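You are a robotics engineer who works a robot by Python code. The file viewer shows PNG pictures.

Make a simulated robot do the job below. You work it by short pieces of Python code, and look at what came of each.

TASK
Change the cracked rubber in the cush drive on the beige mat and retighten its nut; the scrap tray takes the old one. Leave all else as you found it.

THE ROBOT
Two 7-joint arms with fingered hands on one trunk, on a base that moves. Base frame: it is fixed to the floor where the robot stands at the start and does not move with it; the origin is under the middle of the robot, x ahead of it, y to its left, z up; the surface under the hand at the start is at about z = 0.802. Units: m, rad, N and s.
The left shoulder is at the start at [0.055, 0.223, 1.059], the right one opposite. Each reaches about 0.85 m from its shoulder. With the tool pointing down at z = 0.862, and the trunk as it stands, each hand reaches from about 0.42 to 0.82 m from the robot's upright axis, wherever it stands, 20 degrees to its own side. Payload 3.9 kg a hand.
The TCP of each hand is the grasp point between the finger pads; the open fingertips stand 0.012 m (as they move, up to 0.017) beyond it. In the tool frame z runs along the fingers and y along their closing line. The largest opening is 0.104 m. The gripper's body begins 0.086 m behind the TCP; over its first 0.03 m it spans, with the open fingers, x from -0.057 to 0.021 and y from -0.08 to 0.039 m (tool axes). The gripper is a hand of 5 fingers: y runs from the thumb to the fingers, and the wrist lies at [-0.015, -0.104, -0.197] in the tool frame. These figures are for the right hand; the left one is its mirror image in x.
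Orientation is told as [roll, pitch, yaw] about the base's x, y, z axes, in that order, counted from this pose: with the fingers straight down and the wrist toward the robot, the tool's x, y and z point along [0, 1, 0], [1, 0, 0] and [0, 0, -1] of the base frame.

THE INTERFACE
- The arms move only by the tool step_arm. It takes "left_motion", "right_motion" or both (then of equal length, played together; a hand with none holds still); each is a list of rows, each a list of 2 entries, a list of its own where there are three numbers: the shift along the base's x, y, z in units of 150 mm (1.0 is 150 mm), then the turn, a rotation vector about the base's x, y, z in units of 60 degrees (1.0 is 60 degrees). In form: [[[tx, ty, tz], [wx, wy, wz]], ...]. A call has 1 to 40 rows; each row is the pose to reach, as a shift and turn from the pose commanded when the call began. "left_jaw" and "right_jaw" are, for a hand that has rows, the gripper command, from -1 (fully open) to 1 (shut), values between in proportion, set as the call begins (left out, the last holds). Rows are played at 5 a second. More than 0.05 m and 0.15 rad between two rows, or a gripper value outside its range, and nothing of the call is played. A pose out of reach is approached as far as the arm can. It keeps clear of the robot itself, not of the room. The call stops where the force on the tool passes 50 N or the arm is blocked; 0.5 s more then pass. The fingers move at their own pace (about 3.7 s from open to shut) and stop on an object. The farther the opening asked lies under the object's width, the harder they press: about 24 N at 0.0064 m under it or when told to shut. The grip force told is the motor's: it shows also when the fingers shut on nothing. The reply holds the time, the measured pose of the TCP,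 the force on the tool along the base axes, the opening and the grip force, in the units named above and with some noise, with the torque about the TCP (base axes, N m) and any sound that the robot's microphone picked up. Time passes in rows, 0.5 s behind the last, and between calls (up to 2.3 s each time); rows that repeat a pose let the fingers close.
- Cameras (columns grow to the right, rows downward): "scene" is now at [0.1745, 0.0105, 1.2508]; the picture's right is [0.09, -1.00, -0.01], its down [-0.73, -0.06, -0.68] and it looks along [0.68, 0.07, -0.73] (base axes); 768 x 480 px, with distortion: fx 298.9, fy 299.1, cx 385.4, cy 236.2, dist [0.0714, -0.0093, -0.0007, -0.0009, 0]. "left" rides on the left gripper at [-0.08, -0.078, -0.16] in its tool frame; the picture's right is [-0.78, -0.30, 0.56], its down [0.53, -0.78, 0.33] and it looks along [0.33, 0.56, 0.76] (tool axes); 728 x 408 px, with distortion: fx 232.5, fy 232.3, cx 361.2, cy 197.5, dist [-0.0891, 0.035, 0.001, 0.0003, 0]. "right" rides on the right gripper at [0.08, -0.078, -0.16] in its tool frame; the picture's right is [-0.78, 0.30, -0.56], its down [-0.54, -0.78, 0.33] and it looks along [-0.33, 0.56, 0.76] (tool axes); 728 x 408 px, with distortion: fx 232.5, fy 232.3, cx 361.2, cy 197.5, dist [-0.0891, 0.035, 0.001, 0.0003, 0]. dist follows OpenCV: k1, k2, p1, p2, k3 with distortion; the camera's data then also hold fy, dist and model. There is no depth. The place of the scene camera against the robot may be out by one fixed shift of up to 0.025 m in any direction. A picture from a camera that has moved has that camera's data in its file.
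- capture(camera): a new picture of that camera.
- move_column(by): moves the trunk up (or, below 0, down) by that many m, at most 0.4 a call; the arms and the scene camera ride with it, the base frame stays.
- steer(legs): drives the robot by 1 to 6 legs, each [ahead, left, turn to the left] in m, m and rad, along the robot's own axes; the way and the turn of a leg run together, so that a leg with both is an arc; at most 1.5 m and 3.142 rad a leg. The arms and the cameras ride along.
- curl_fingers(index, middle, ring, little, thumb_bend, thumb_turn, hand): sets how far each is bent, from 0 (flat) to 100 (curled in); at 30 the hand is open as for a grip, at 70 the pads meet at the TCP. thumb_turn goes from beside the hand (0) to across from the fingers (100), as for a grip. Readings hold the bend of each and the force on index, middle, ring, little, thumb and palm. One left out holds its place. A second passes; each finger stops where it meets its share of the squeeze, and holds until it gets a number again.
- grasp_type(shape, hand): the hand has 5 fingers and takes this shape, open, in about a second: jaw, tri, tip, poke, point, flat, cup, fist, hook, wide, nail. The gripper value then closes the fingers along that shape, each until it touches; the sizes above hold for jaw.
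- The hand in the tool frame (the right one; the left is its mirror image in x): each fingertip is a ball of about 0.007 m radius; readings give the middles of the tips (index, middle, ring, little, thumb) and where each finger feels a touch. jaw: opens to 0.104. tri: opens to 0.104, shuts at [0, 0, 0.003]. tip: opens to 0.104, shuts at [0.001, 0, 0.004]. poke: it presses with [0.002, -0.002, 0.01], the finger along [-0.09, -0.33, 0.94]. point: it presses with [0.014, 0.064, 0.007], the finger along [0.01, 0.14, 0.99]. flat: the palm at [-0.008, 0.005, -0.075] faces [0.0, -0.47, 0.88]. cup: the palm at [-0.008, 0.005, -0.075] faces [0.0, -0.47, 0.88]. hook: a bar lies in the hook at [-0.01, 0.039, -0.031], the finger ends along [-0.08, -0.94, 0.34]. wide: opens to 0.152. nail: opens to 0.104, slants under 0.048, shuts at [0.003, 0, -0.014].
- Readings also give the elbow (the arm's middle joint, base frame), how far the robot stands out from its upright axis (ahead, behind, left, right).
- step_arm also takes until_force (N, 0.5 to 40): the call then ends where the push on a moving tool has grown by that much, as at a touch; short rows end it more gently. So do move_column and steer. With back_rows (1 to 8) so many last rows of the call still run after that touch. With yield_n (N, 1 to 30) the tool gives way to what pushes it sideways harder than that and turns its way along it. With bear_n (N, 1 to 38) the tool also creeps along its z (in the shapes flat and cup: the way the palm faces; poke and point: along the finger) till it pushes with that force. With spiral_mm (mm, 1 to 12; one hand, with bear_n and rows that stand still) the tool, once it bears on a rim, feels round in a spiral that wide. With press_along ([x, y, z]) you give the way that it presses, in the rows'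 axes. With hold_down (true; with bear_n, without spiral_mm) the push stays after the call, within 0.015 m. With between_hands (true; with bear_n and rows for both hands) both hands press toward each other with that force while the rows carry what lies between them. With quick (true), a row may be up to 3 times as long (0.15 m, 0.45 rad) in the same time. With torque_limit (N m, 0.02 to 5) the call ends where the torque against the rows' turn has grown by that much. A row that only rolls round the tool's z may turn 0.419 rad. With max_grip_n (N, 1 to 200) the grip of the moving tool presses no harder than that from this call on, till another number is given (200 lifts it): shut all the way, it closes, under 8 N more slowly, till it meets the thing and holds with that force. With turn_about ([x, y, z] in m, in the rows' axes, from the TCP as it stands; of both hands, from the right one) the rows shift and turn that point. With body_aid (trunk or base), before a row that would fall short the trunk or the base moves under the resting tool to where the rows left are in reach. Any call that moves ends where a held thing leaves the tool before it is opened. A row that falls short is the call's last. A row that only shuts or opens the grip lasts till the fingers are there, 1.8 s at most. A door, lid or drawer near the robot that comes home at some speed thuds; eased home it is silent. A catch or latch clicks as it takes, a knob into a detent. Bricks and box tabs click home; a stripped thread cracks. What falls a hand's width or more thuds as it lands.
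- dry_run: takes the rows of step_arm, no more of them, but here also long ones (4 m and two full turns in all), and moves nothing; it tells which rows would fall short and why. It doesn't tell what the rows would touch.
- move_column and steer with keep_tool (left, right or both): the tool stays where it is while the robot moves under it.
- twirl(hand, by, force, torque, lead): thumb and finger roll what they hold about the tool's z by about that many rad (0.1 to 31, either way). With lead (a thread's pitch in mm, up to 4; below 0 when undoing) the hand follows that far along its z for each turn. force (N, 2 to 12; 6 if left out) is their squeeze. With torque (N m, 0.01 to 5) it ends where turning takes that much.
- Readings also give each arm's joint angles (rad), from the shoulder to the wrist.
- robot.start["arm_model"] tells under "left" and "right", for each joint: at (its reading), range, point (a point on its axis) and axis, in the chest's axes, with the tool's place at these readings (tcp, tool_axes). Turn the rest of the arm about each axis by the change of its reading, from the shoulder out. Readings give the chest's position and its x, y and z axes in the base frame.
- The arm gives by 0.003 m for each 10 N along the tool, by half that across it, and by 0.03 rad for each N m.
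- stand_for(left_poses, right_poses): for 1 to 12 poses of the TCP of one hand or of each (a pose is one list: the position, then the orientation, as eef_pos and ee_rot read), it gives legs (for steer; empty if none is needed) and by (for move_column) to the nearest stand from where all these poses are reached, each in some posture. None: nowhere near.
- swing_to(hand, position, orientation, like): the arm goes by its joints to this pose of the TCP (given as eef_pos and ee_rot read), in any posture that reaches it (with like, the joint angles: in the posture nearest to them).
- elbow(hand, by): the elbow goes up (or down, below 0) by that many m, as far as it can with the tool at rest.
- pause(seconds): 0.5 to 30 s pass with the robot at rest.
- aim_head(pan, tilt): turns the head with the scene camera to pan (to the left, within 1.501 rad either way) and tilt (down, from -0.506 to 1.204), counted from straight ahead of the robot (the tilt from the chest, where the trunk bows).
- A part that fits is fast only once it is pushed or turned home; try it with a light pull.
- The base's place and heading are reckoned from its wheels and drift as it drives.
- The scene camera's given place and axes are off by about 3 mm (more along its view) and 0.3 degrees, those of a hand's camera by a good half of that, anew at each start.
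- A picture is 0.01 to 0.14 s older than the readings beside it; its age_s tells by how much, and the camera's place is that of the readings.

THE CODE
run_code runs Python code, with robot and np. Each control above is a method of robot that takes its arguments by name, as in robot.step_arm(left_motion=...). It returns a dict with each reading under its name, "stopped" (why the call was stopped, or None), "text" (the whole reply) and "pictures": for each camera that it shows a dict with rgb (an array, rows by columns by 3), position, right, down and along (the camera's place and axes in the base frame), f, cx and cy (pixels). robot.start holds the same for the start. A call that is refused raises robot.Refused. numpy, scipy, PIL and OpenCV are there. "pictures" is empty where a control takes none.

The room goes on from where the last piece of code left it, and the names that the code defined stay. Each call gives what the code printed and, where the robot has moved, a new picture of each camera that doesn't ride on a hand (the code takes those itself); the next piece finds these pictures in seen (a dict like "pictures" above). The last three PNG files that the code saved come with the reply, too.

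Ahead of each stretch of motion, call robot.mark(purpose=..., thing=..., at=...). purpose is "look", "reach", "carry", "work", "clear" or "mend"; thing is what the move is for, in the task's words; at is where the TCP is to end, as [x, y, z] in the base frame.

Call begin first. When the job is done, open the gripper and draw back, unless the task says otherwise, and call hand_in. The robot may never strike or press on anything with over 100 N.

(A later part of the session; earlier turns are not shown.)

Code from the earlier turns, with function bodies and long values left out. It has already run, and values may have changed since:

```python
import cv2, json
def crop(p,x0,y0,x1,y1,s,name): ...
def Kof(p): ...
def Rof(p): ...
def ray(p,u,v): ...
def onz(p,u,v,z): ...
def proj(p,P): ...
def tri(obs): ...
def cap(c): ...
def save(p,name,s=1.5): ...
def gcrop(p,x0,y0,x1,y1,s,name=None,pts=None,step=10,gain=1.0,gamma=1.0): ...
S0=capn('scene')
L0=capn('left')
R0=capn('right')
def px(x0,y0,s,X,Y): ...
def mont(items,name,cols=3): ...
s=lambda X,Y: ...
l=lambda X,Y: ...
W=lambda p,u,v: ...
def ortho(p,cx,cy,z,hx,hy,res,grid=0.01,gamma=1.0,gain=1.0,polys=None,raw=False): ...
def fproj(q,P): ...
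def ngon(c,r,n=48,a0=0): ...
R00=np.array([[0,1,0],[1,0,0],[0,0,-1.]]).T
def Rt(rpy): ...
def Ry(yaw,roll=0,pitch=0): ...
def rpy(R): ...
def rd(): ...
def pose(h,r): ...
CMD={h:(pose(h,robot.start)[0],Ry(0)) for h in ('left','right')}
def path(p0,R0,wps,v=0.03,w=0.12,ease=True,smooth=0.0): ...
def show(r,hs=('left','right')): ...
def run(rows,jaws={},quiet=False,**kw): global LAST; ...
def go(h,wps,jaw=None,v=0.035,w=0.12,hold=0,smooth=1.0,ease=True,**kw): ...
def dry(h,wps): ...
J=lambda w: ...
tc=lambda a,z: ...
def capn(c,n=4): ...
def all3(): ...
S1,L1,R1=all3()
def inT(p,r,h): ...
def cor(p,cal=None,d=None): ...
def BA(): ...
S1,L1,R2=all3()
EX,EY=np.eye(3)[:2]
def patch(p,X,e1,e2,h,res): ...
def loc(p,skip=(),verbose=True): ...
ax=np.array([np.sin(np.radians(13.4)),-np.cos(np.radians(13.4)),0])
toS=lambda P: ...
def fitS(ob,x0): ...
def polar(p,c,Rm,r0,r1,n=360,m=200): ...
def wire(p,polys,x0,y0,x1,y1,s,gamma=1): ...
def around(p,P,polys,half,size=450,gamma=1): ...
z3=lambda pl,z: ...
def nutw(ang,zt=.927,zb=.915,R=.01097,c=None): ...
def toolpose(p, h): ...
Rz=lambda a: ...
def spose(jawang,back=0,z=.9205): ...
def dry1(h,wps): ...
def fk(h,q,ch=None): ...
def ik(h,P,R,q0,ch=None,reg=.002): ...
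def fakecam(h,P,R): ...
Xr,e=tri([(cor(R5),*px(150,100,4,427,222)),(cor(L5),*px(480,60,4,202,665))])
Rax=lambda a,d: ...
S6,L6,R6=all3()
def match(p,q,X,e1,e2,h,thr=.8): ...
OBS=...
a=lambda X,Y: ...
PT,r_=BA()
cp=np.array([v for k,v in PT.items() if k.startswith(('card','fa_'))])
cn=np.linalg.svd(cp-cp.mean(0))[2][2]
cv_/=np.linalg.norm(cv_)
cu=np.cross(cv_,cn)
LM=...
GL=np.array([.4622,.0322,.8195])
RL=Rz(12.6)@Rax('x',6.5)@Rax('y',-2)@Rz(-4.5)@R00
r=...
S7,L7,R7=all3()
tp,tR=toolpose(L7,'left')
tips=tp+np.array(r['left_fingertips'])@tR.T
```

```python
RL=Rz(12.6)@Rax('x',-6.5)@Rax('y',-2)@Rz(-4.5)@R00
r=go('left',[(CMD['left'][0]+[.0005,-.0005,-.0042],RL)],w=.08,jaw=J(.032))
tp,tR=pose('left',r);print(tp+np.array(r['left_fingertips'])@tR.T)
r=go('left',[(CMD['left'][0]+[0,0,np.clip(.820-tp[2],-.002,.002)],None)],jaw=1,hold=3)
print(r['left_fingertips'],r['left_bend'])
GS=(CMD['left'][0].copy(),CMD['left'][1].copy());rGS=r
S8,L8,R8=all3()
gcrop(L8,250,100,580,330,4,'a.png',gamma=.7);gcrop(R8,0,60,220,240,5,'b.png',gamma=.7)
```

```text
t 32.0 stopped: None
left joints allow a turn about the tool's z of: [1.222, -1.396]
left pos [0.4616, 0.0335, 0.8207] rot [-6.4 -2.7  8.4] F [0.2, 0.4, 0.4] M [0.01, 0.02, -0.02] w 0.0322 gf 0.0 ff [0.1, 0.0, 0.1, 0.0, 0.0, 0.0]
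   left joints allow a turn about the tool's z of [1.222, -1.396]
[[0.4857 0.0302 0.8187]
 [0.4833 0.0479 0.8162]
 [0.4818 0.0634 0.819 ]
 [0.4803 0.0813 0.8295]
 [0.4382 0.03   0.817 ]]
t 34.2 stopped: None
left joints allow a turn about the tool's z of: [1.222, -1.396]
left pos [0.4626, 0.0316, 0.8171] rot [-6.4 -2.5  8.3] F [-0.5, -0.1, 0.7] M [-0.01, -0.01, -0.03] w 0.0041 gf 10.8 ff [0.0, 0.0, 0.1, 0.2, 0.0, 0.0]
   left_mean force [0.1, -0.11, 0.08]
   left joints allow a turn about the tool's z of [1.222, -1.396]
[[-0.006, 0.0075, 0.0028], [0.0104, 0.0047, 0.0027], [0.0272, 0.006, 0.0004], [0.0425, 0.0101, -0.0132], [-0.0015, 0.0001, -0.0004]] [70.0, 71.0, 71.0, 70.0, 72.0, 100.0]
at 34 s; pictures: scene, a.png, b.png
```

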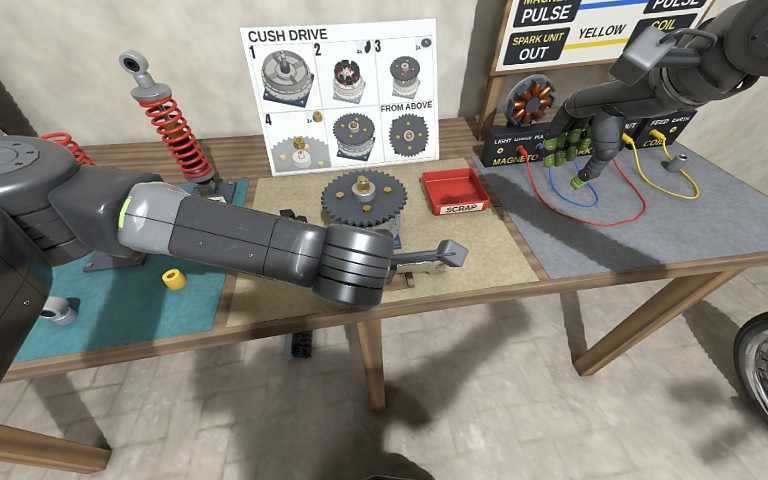

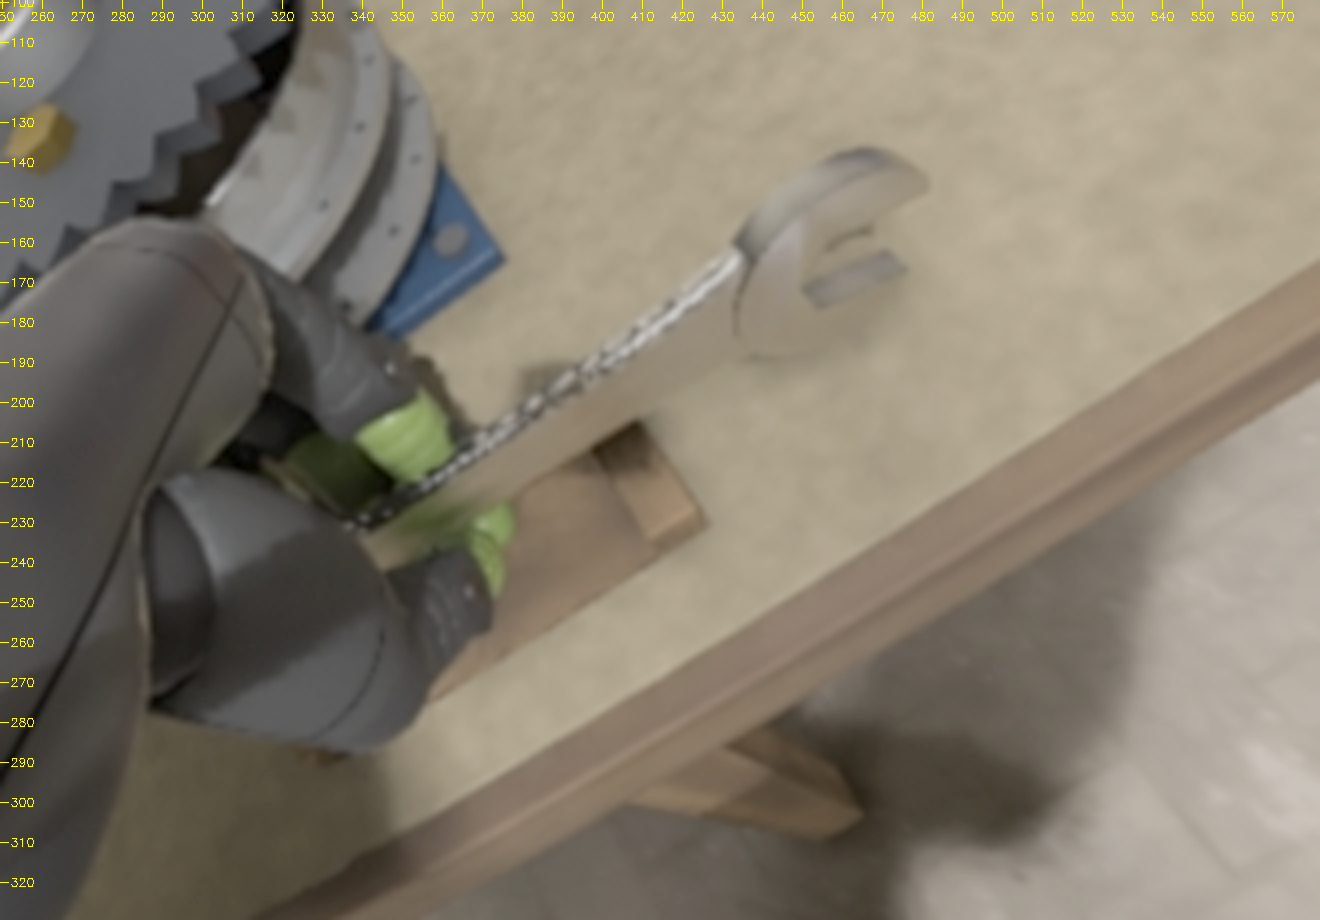

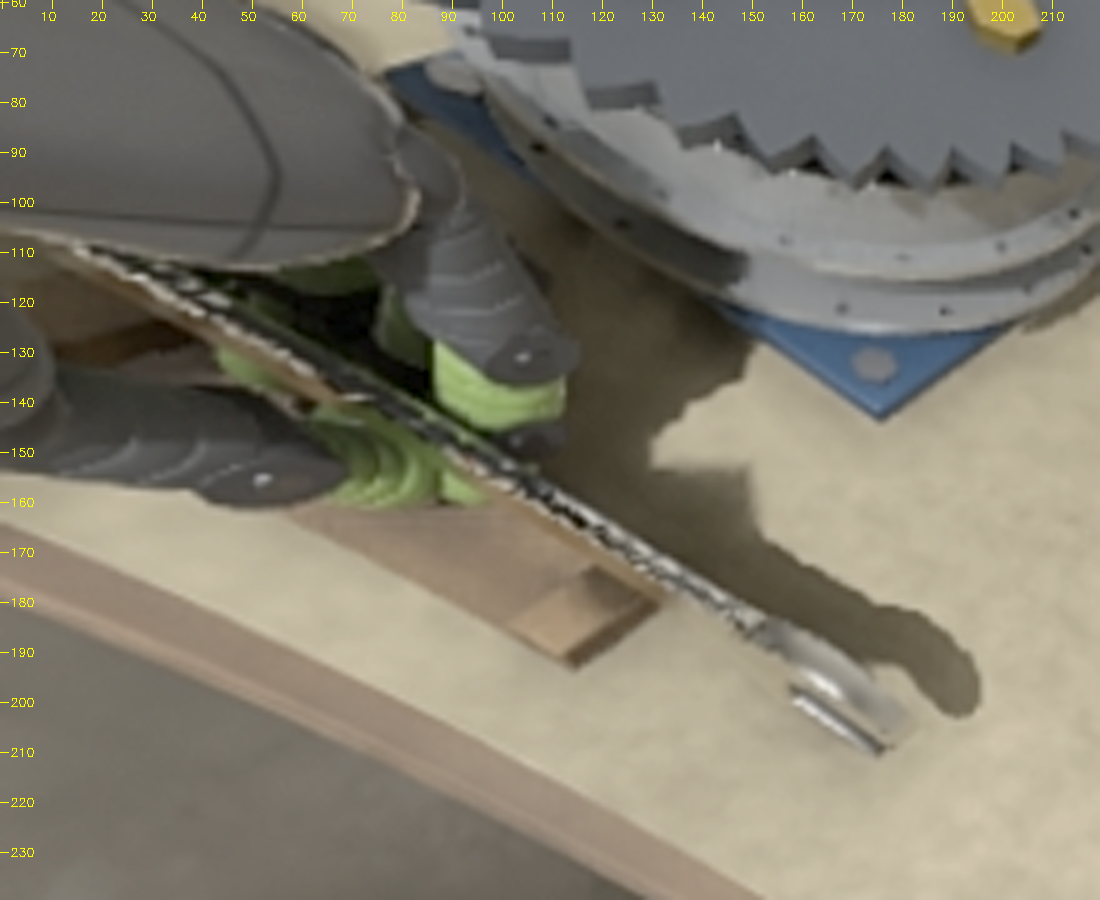

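```python
S8,L8,R8=all3()
gcrop(L8,250,100,580,330,4,'a.png',gamma=.7);gcrop(R8,0,60,220,240,5,'b.png',gamma=.7);gcrop(S8,280,200,500,330,5,'c.png')
print(toolpose(L8,'left')[0],CMD['left'][0])
```

```text
[0.4616 0.0316 0.817 ] [0.4627 0.0317 0.8156]
at 34 s; pictures: a.png, b.png, c.png
```

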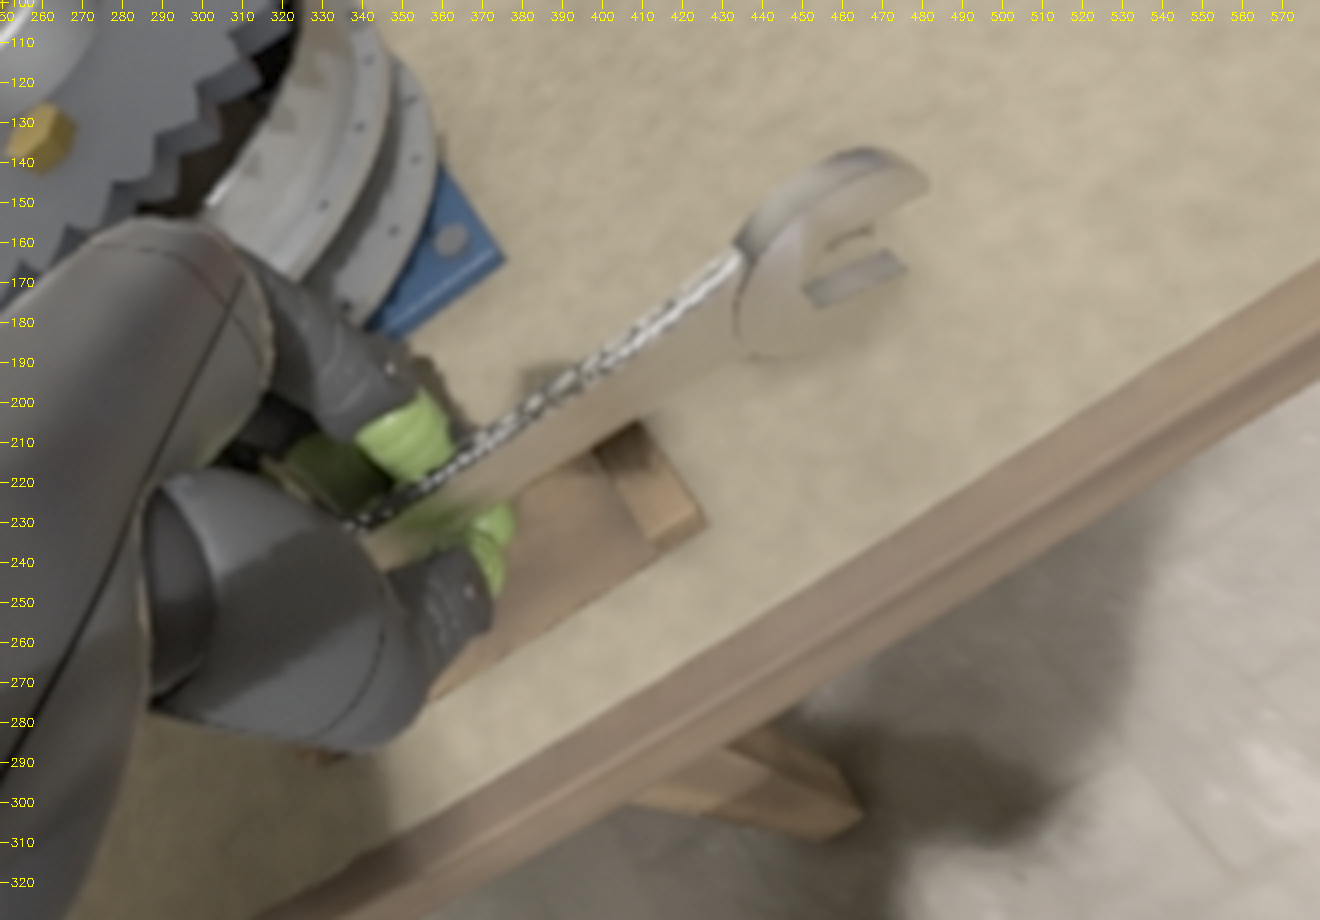

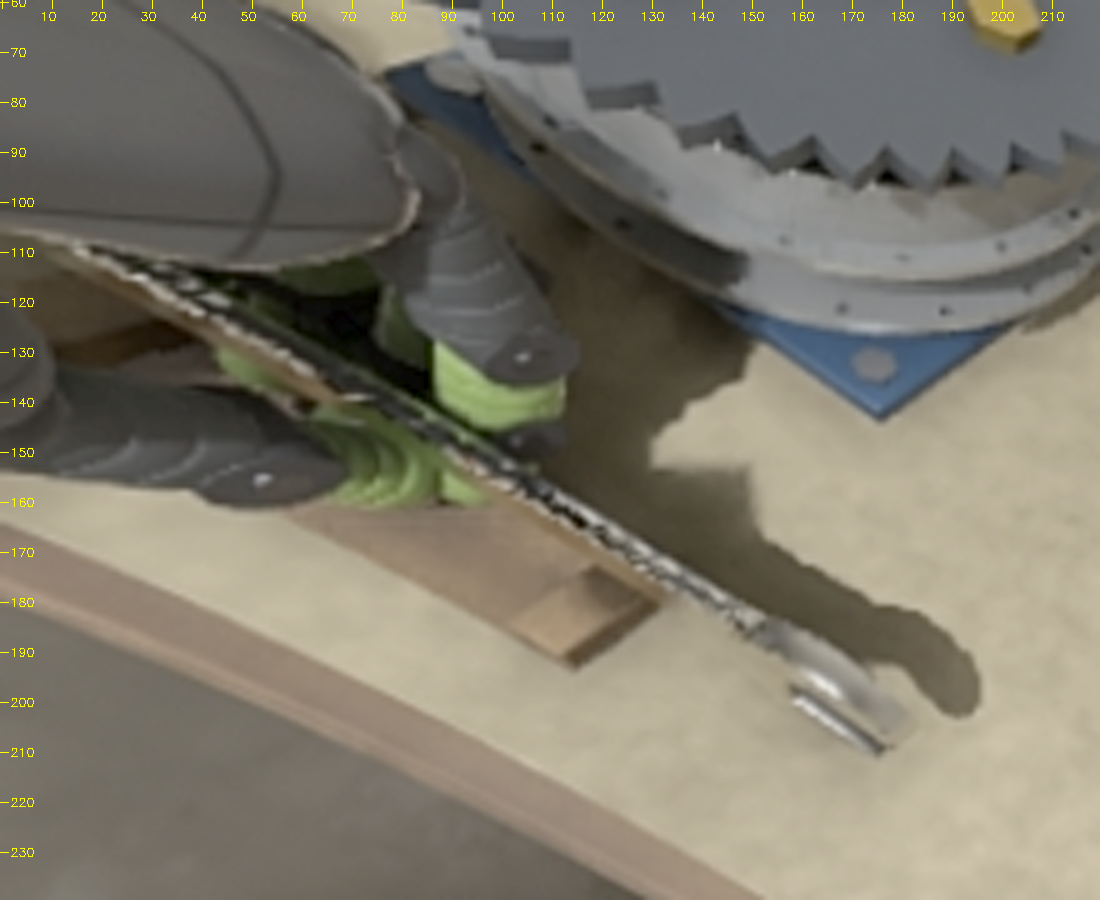

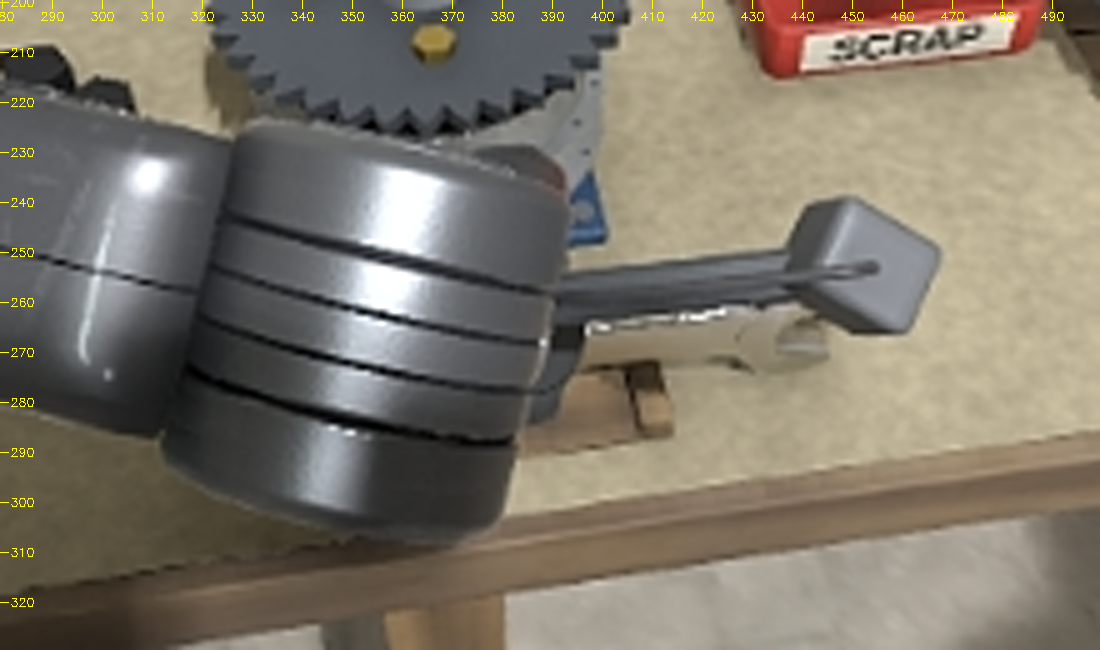

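```python
robot.mark(purpose='mend',thing='spanner',at=[.4622,.0322,.821])
r=robot.pause(seconds=0.5);show(r,['left']);print(r['left_fingertips'],r['left_bend'])
S8,L8,R8=all3()
gcrop(L8,250,100,580,330,4,'a.png',gamma=.7);gcrop(R8,0,60,220,240,5,'b.png',gamma=.7);gcrop(S8,280,200,500,330,5,'c.png')
```

```text
t 34.7 stopped: None
left pos [0.4626, 0.0316, 0.8171] rot [-6.4 -2.7  8.3] F [0.1, 1.3, -0.4] M [0.02, 0.02, 0.03] w 0.0024 gf 11.7 ff [0.0, 0.0, 0.0, 0.2, 0.3, 0.1]
   left_mean force [0.04, 0.02, -0.23]
[[-0.0061, 0.0086, 0.0048], [0.0114, 0.0021, 0.0035], [0.0276, 0.0046, -0.0014], [0.0425, 0.0101, -0.0132], [-0.001, -0.0006, 0.0006]] [70.0, 71.0, 71.0, 70.0, 73.0, 100.0]
at 35 s; pictures: scene, a.png, b.png, c.png
```

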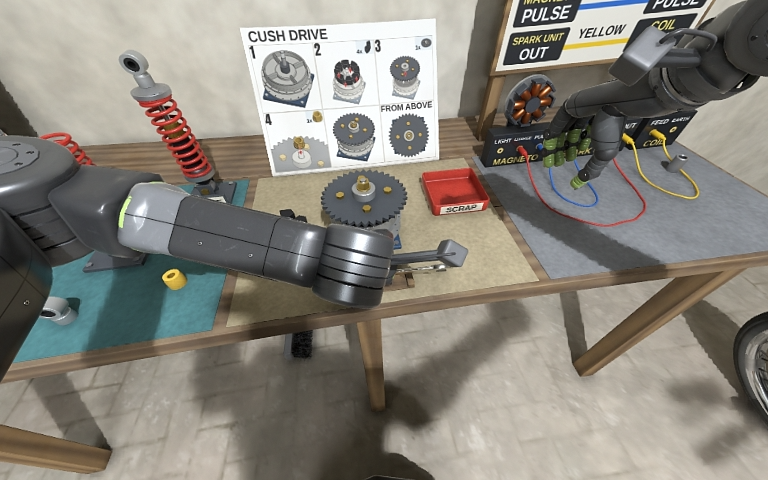

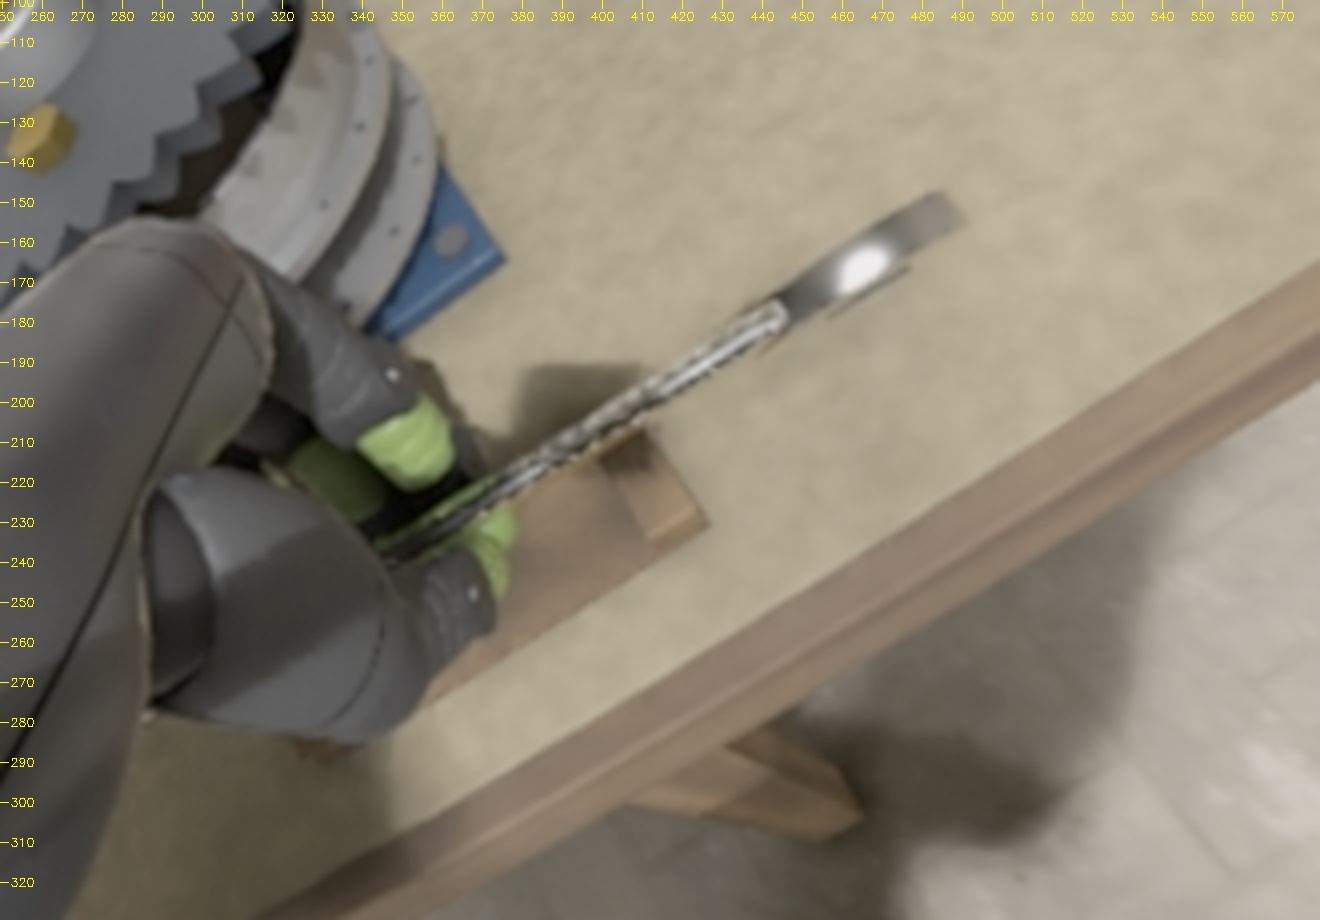

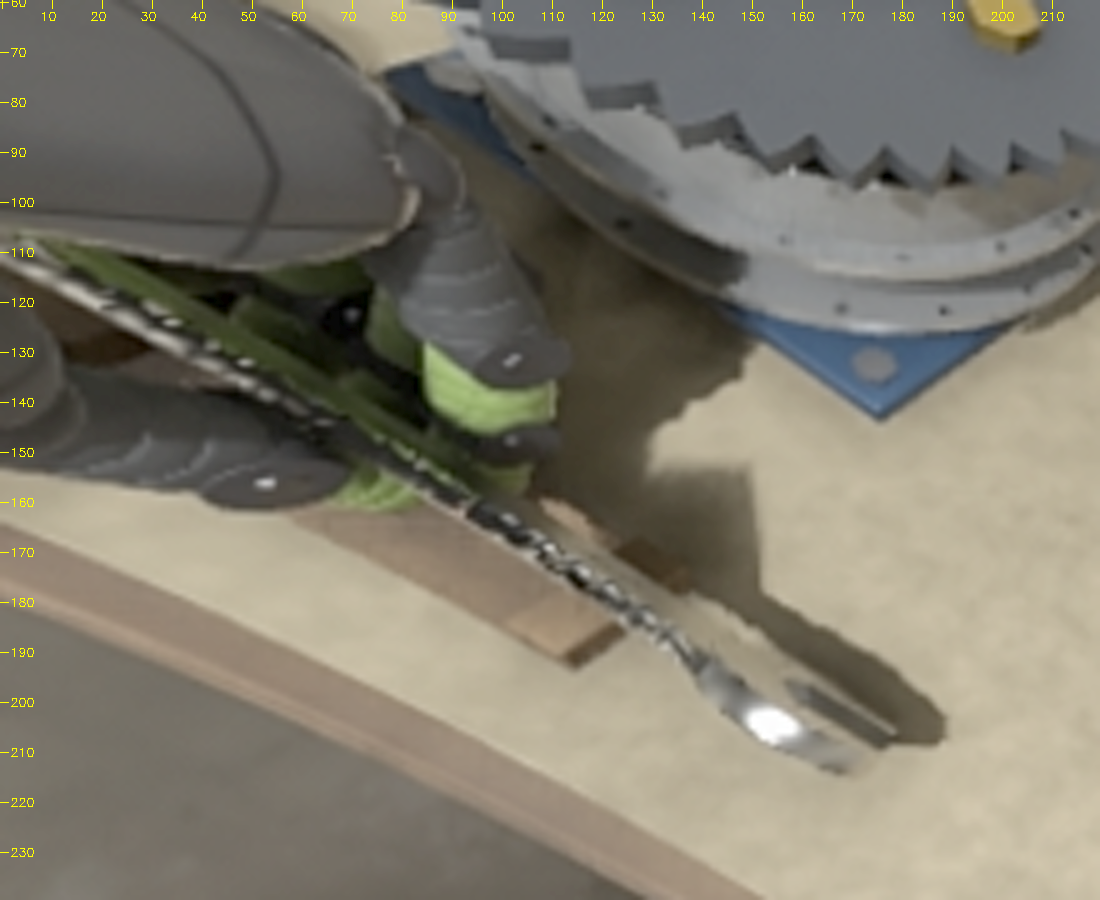

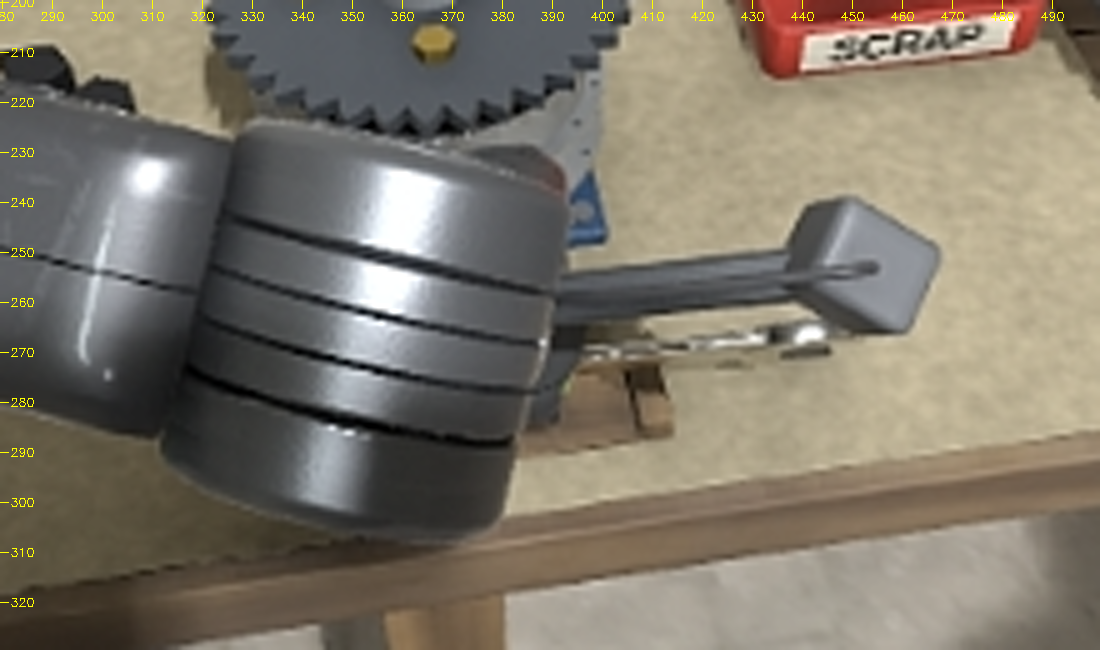

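```python
r=go('left',[(CMD['left'][0],None)],jaw=J(.040),hold=2)
S8,L8,R8=all3()
gcrop(L8,250,100,580,330,4,'a.png',gamma=.7);gcrop(R8,0,60,220,240,5,'b.png',gamma=.7)
loc(L8);loc(R8);tp,tR=toolpose(L8,'left');tips=tp+np.array(r['left_fingertips'])@tR.T;print(tp,tips)
mont([ortho(p,0.47,0.03,0.821,0.045,0.125,0.0002,gamma=.7,polys=[ngon(t,.007) for t in tips]) for p in (L8,R8)],'c.png',1)
```

```text
t 36.5 stopped: None
left joints allow a turn about the tool's z of: [1.222, -1.396]
left pos [0.4627, 0.0328, 0.8179] rot [-6.4 -2.7  8.3] F [0.2, 0.5, -0.2] M [0.0, 0.04, -0.01] w 0.0399 gf 0.1 ff [0.1, 0.0, 0.0, 0.0, 0.0, 0.0]
   left_mean force [0.06, 0.08, -0.92]
   left joints allow a turn about the tool's z of [1.222, -1.396]
no landmarks
right [ 0.0012 -0.0001 -0.0002 -0.0001  0.0012  0.0004] {'br': 0.1, 'bn': 0.0, 'bf': 0.1, 'mat_nr': 0.2, 'card0': 0.1}
[0.4616 0.0317 0.8175] [[0.4889 0.0288 0.8159]
 [0.4873 0.0462 0.8138]
 [0.4847 0.0638 0.8159]
 [0.484  0.0787 0.8254]
 [0.4341 0.0272 0.8126]]
at 37 s; pictures: scene, a.png, b.png, c.png
```

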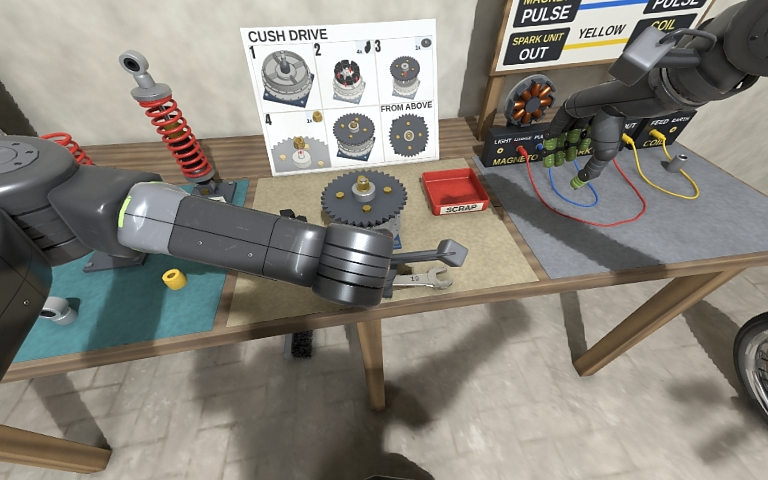

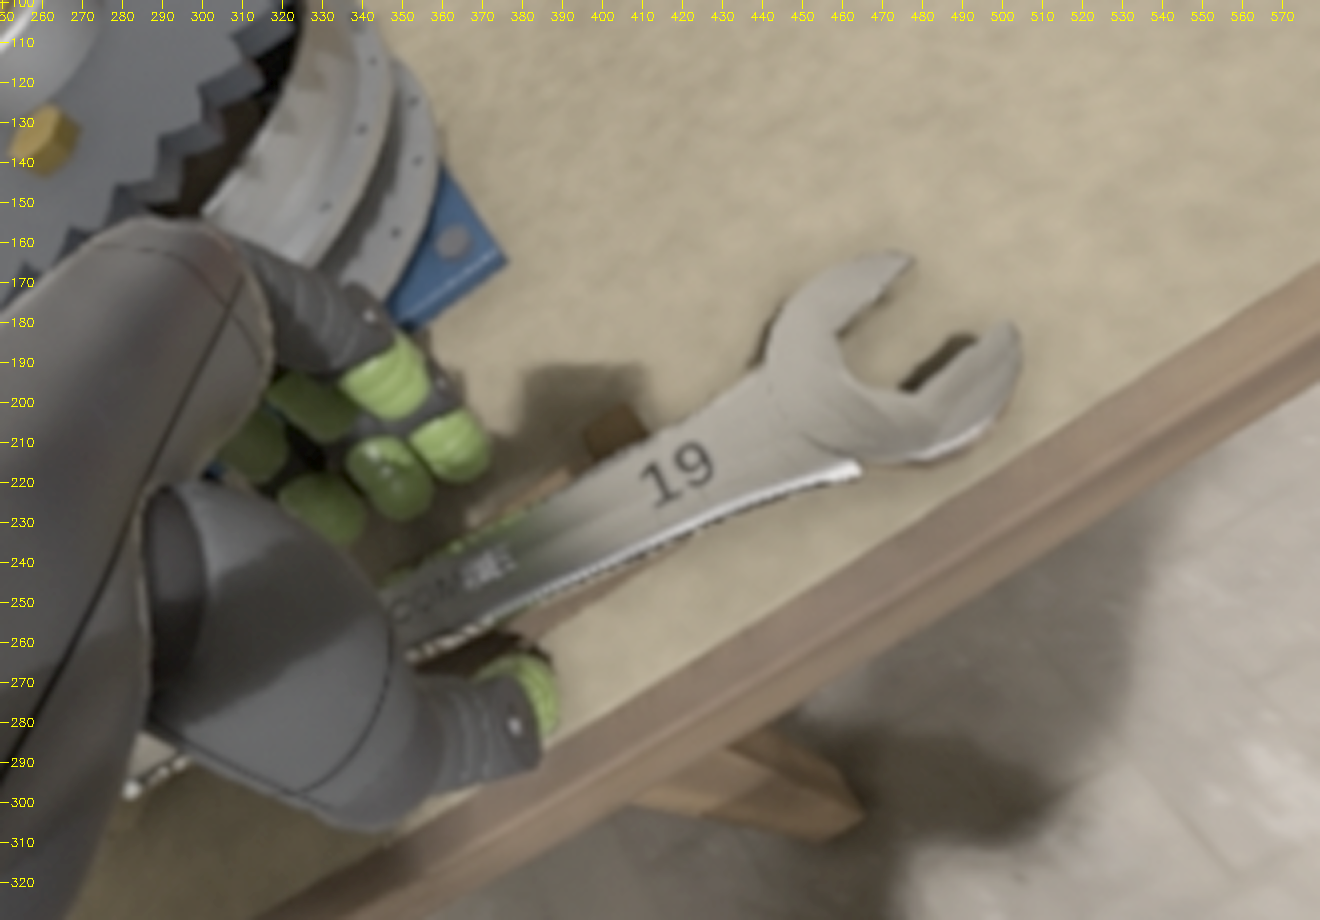

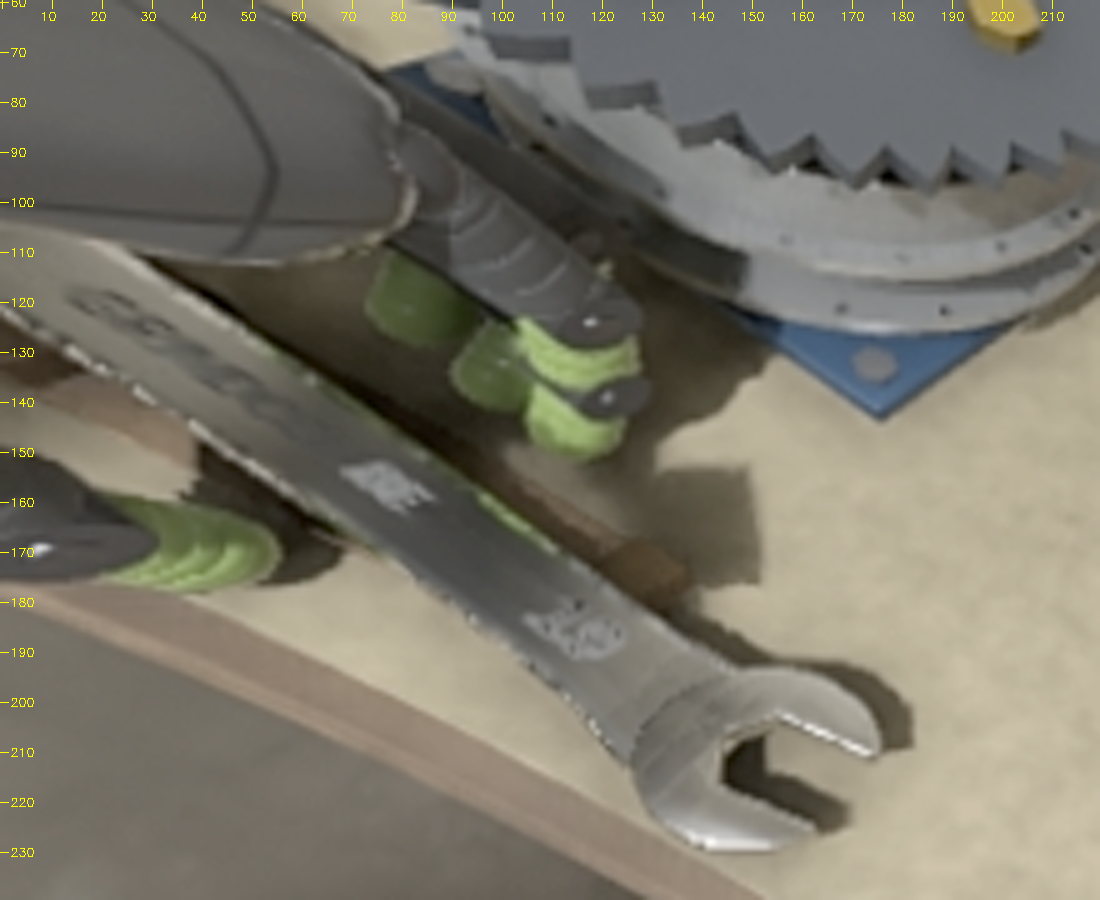

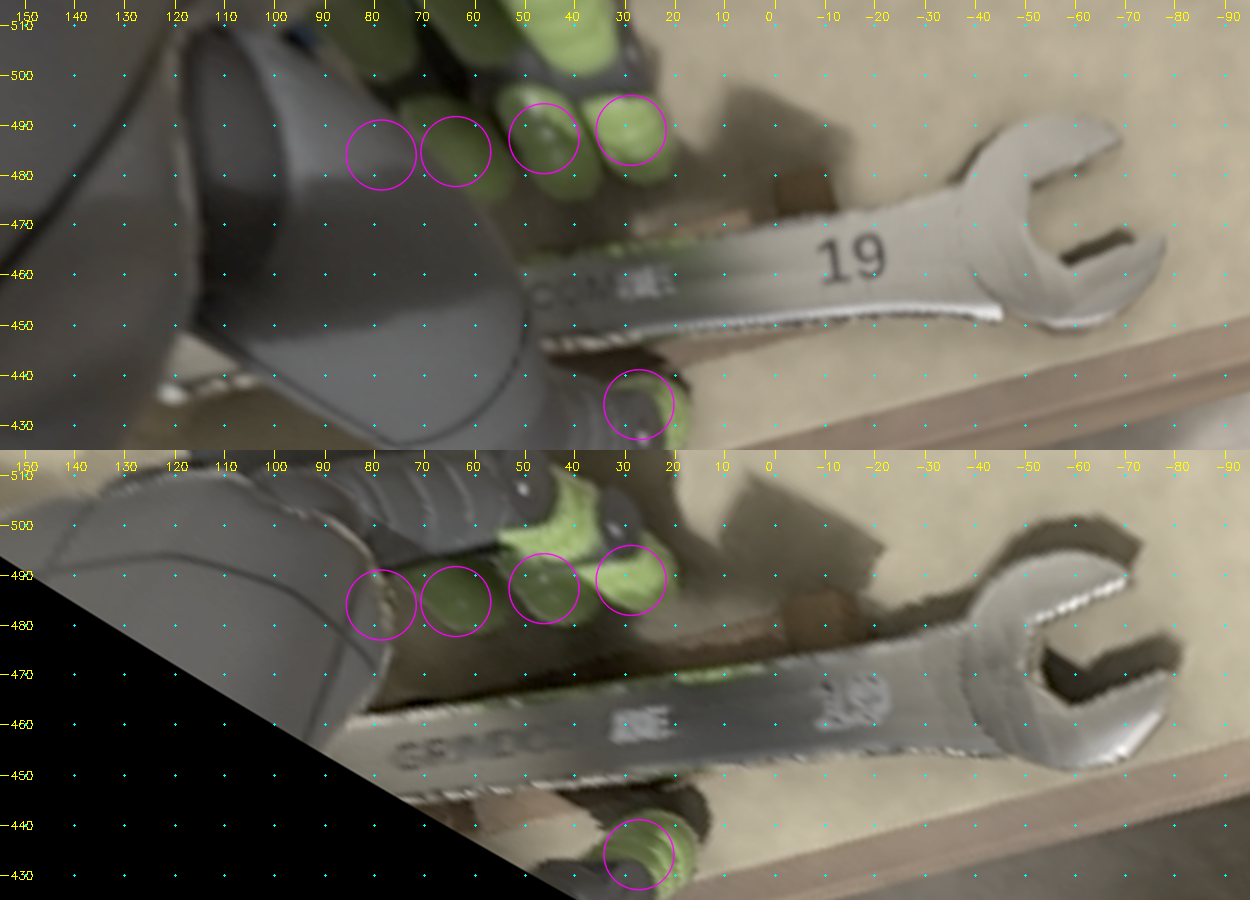

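```python
RL=Rz(6.5)@Rax('x',-5)@Rax('y',-1)@Rz(-4)@R00
r=go('left',[(CMD['left'][0]+[-.0035,0,.003],RL)],w=.08,jaw=J(.030),hold=2)
S8,L8,R8=all3()
loc(L8);loc(R8);tp,tR=toolpose(L8,'left');tips=tp+np.array(r['left_fingertips'])@tR.T;print(tp,tips)
mont([ortho(p,0.46,0.02,0.817,0.04,0.06,0.0002,gamma=.7,polys=[ngon(t,.007) for t in tips]) for p in (L8,R8)],'c.png',2)
```

```text
t 37.8 stopped: None
left joints allow a turn about the tool's z of: [1.047, -1.396]
left pos [0.4588, 0.0323, 0.8218] rot [-5.1 -1.3  2.6] F [0.0, 0.5, 0.2] M [0.02, -0.01, 0.01] w 0.0311 gf 0.0 ff [0.0, 0.0, 0.0, 0.0, 0.0, 0.0]
   left_mean force [0.25, -0.14, 0.25]
   left joints allow a turn about the tool's z of [1.047, -1.396]
left [-0.0003  0.0007  0.0002 -0.0012 -0.0005 -0.0007] {'br': 0.1}
right [ 0.0013 -0.0001 -0.0001 -0.0001  0.0013  0.0006] {'br': 0.1, 'bn': 0.0, 'bf': 0.1, 'mat_nr': 0.2, 'card0': 0.1}
[0.4582 0.0327 0.8216] [[0.4813 0.0268 0.8189]
 [0.4807 0.0439 0.8181]
 [0.4795 0.0613 0.819 ]
 [0.4813 0.0775 0.8307]
 [0.4321 0.0323 0.8177]]
at 38 s; pictures: scene, c.png
```

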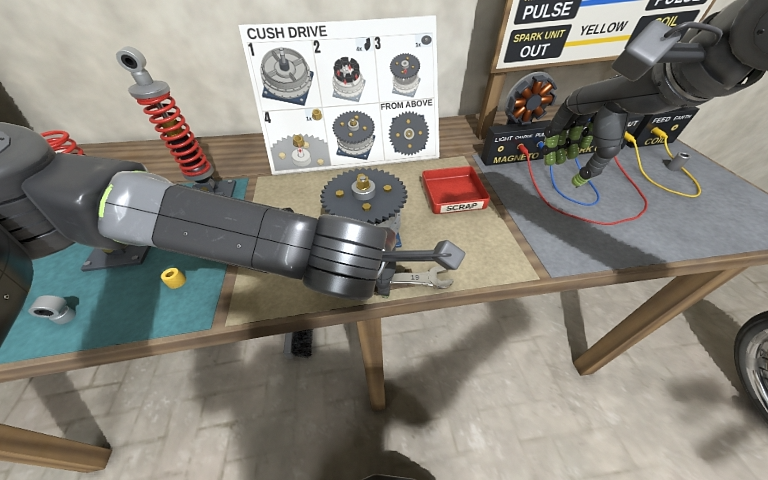

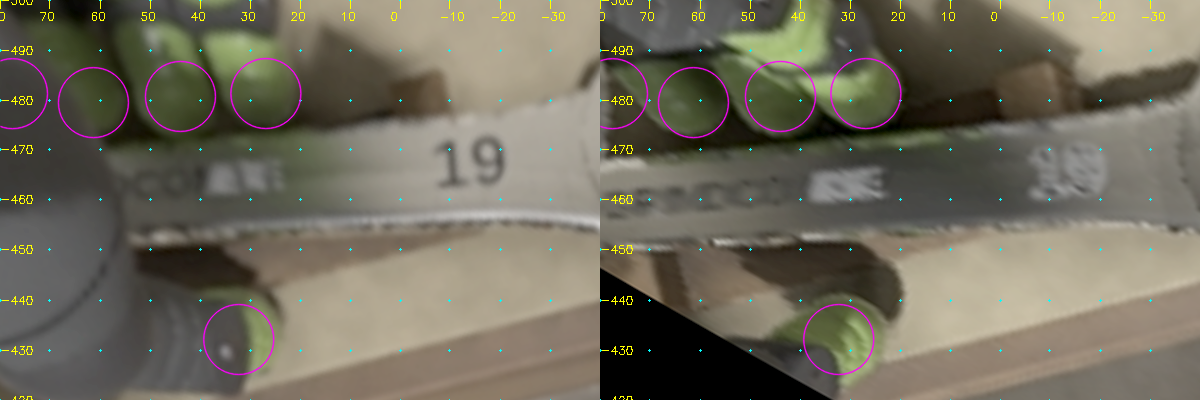

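```python
r=go('left',[(CMD['left'][0]+[.0025,0,-.0007],None)],jaw=1,hold=4,max_grip_n=12)
print(r['left_fingertips'],r['left_bend'])
S8,L8,R8=all3()
gcrop(L8,250,100,580,330,4,'a.png',gamma=.7);gcrop(R8,0,60,220,240,5,'b.png',gamma=.7)
```

```text
t 39.4 stopped: None
left joints allow a turn about the tool's z of: [1.047, -1.396]
left pos [0.4606, 0.0309, 0.8197] rot [-5.  -1.4  2.3] F [0.0, 0.8, 1.2] M [-0.02, -0.03, -0.02] w 0.0133 gf 11.8 ff [6.5, 3.1, 1.9, 0.0, 11.5, 0.1]
   left_mean force [0.06, 0.26, 0.21]
   left_touch [[-0.0067, 0.0106, 0.0036], [0.0109, 0.0078, 0.0044], [0.0268, 0.0055, -0.0003], None, [-0.0001, -0.0104, 0.0018]]
   left joints allow a turn about the tool's z of [1.047, -1.396]
[[-0.0052, 0.0143, 0.0041], [0.0116, 0.0128, 0.0033], [0.0273, 0.0118, 0.0014], [0.0428, 0.0106, -0.0116], [-0.0012, -0.0159, 0.0025]] [64.0, 65.0, 67.0, 70.0, 63.0, 100.0]
at 39 s; pictures: scene, a.png, b.png
```

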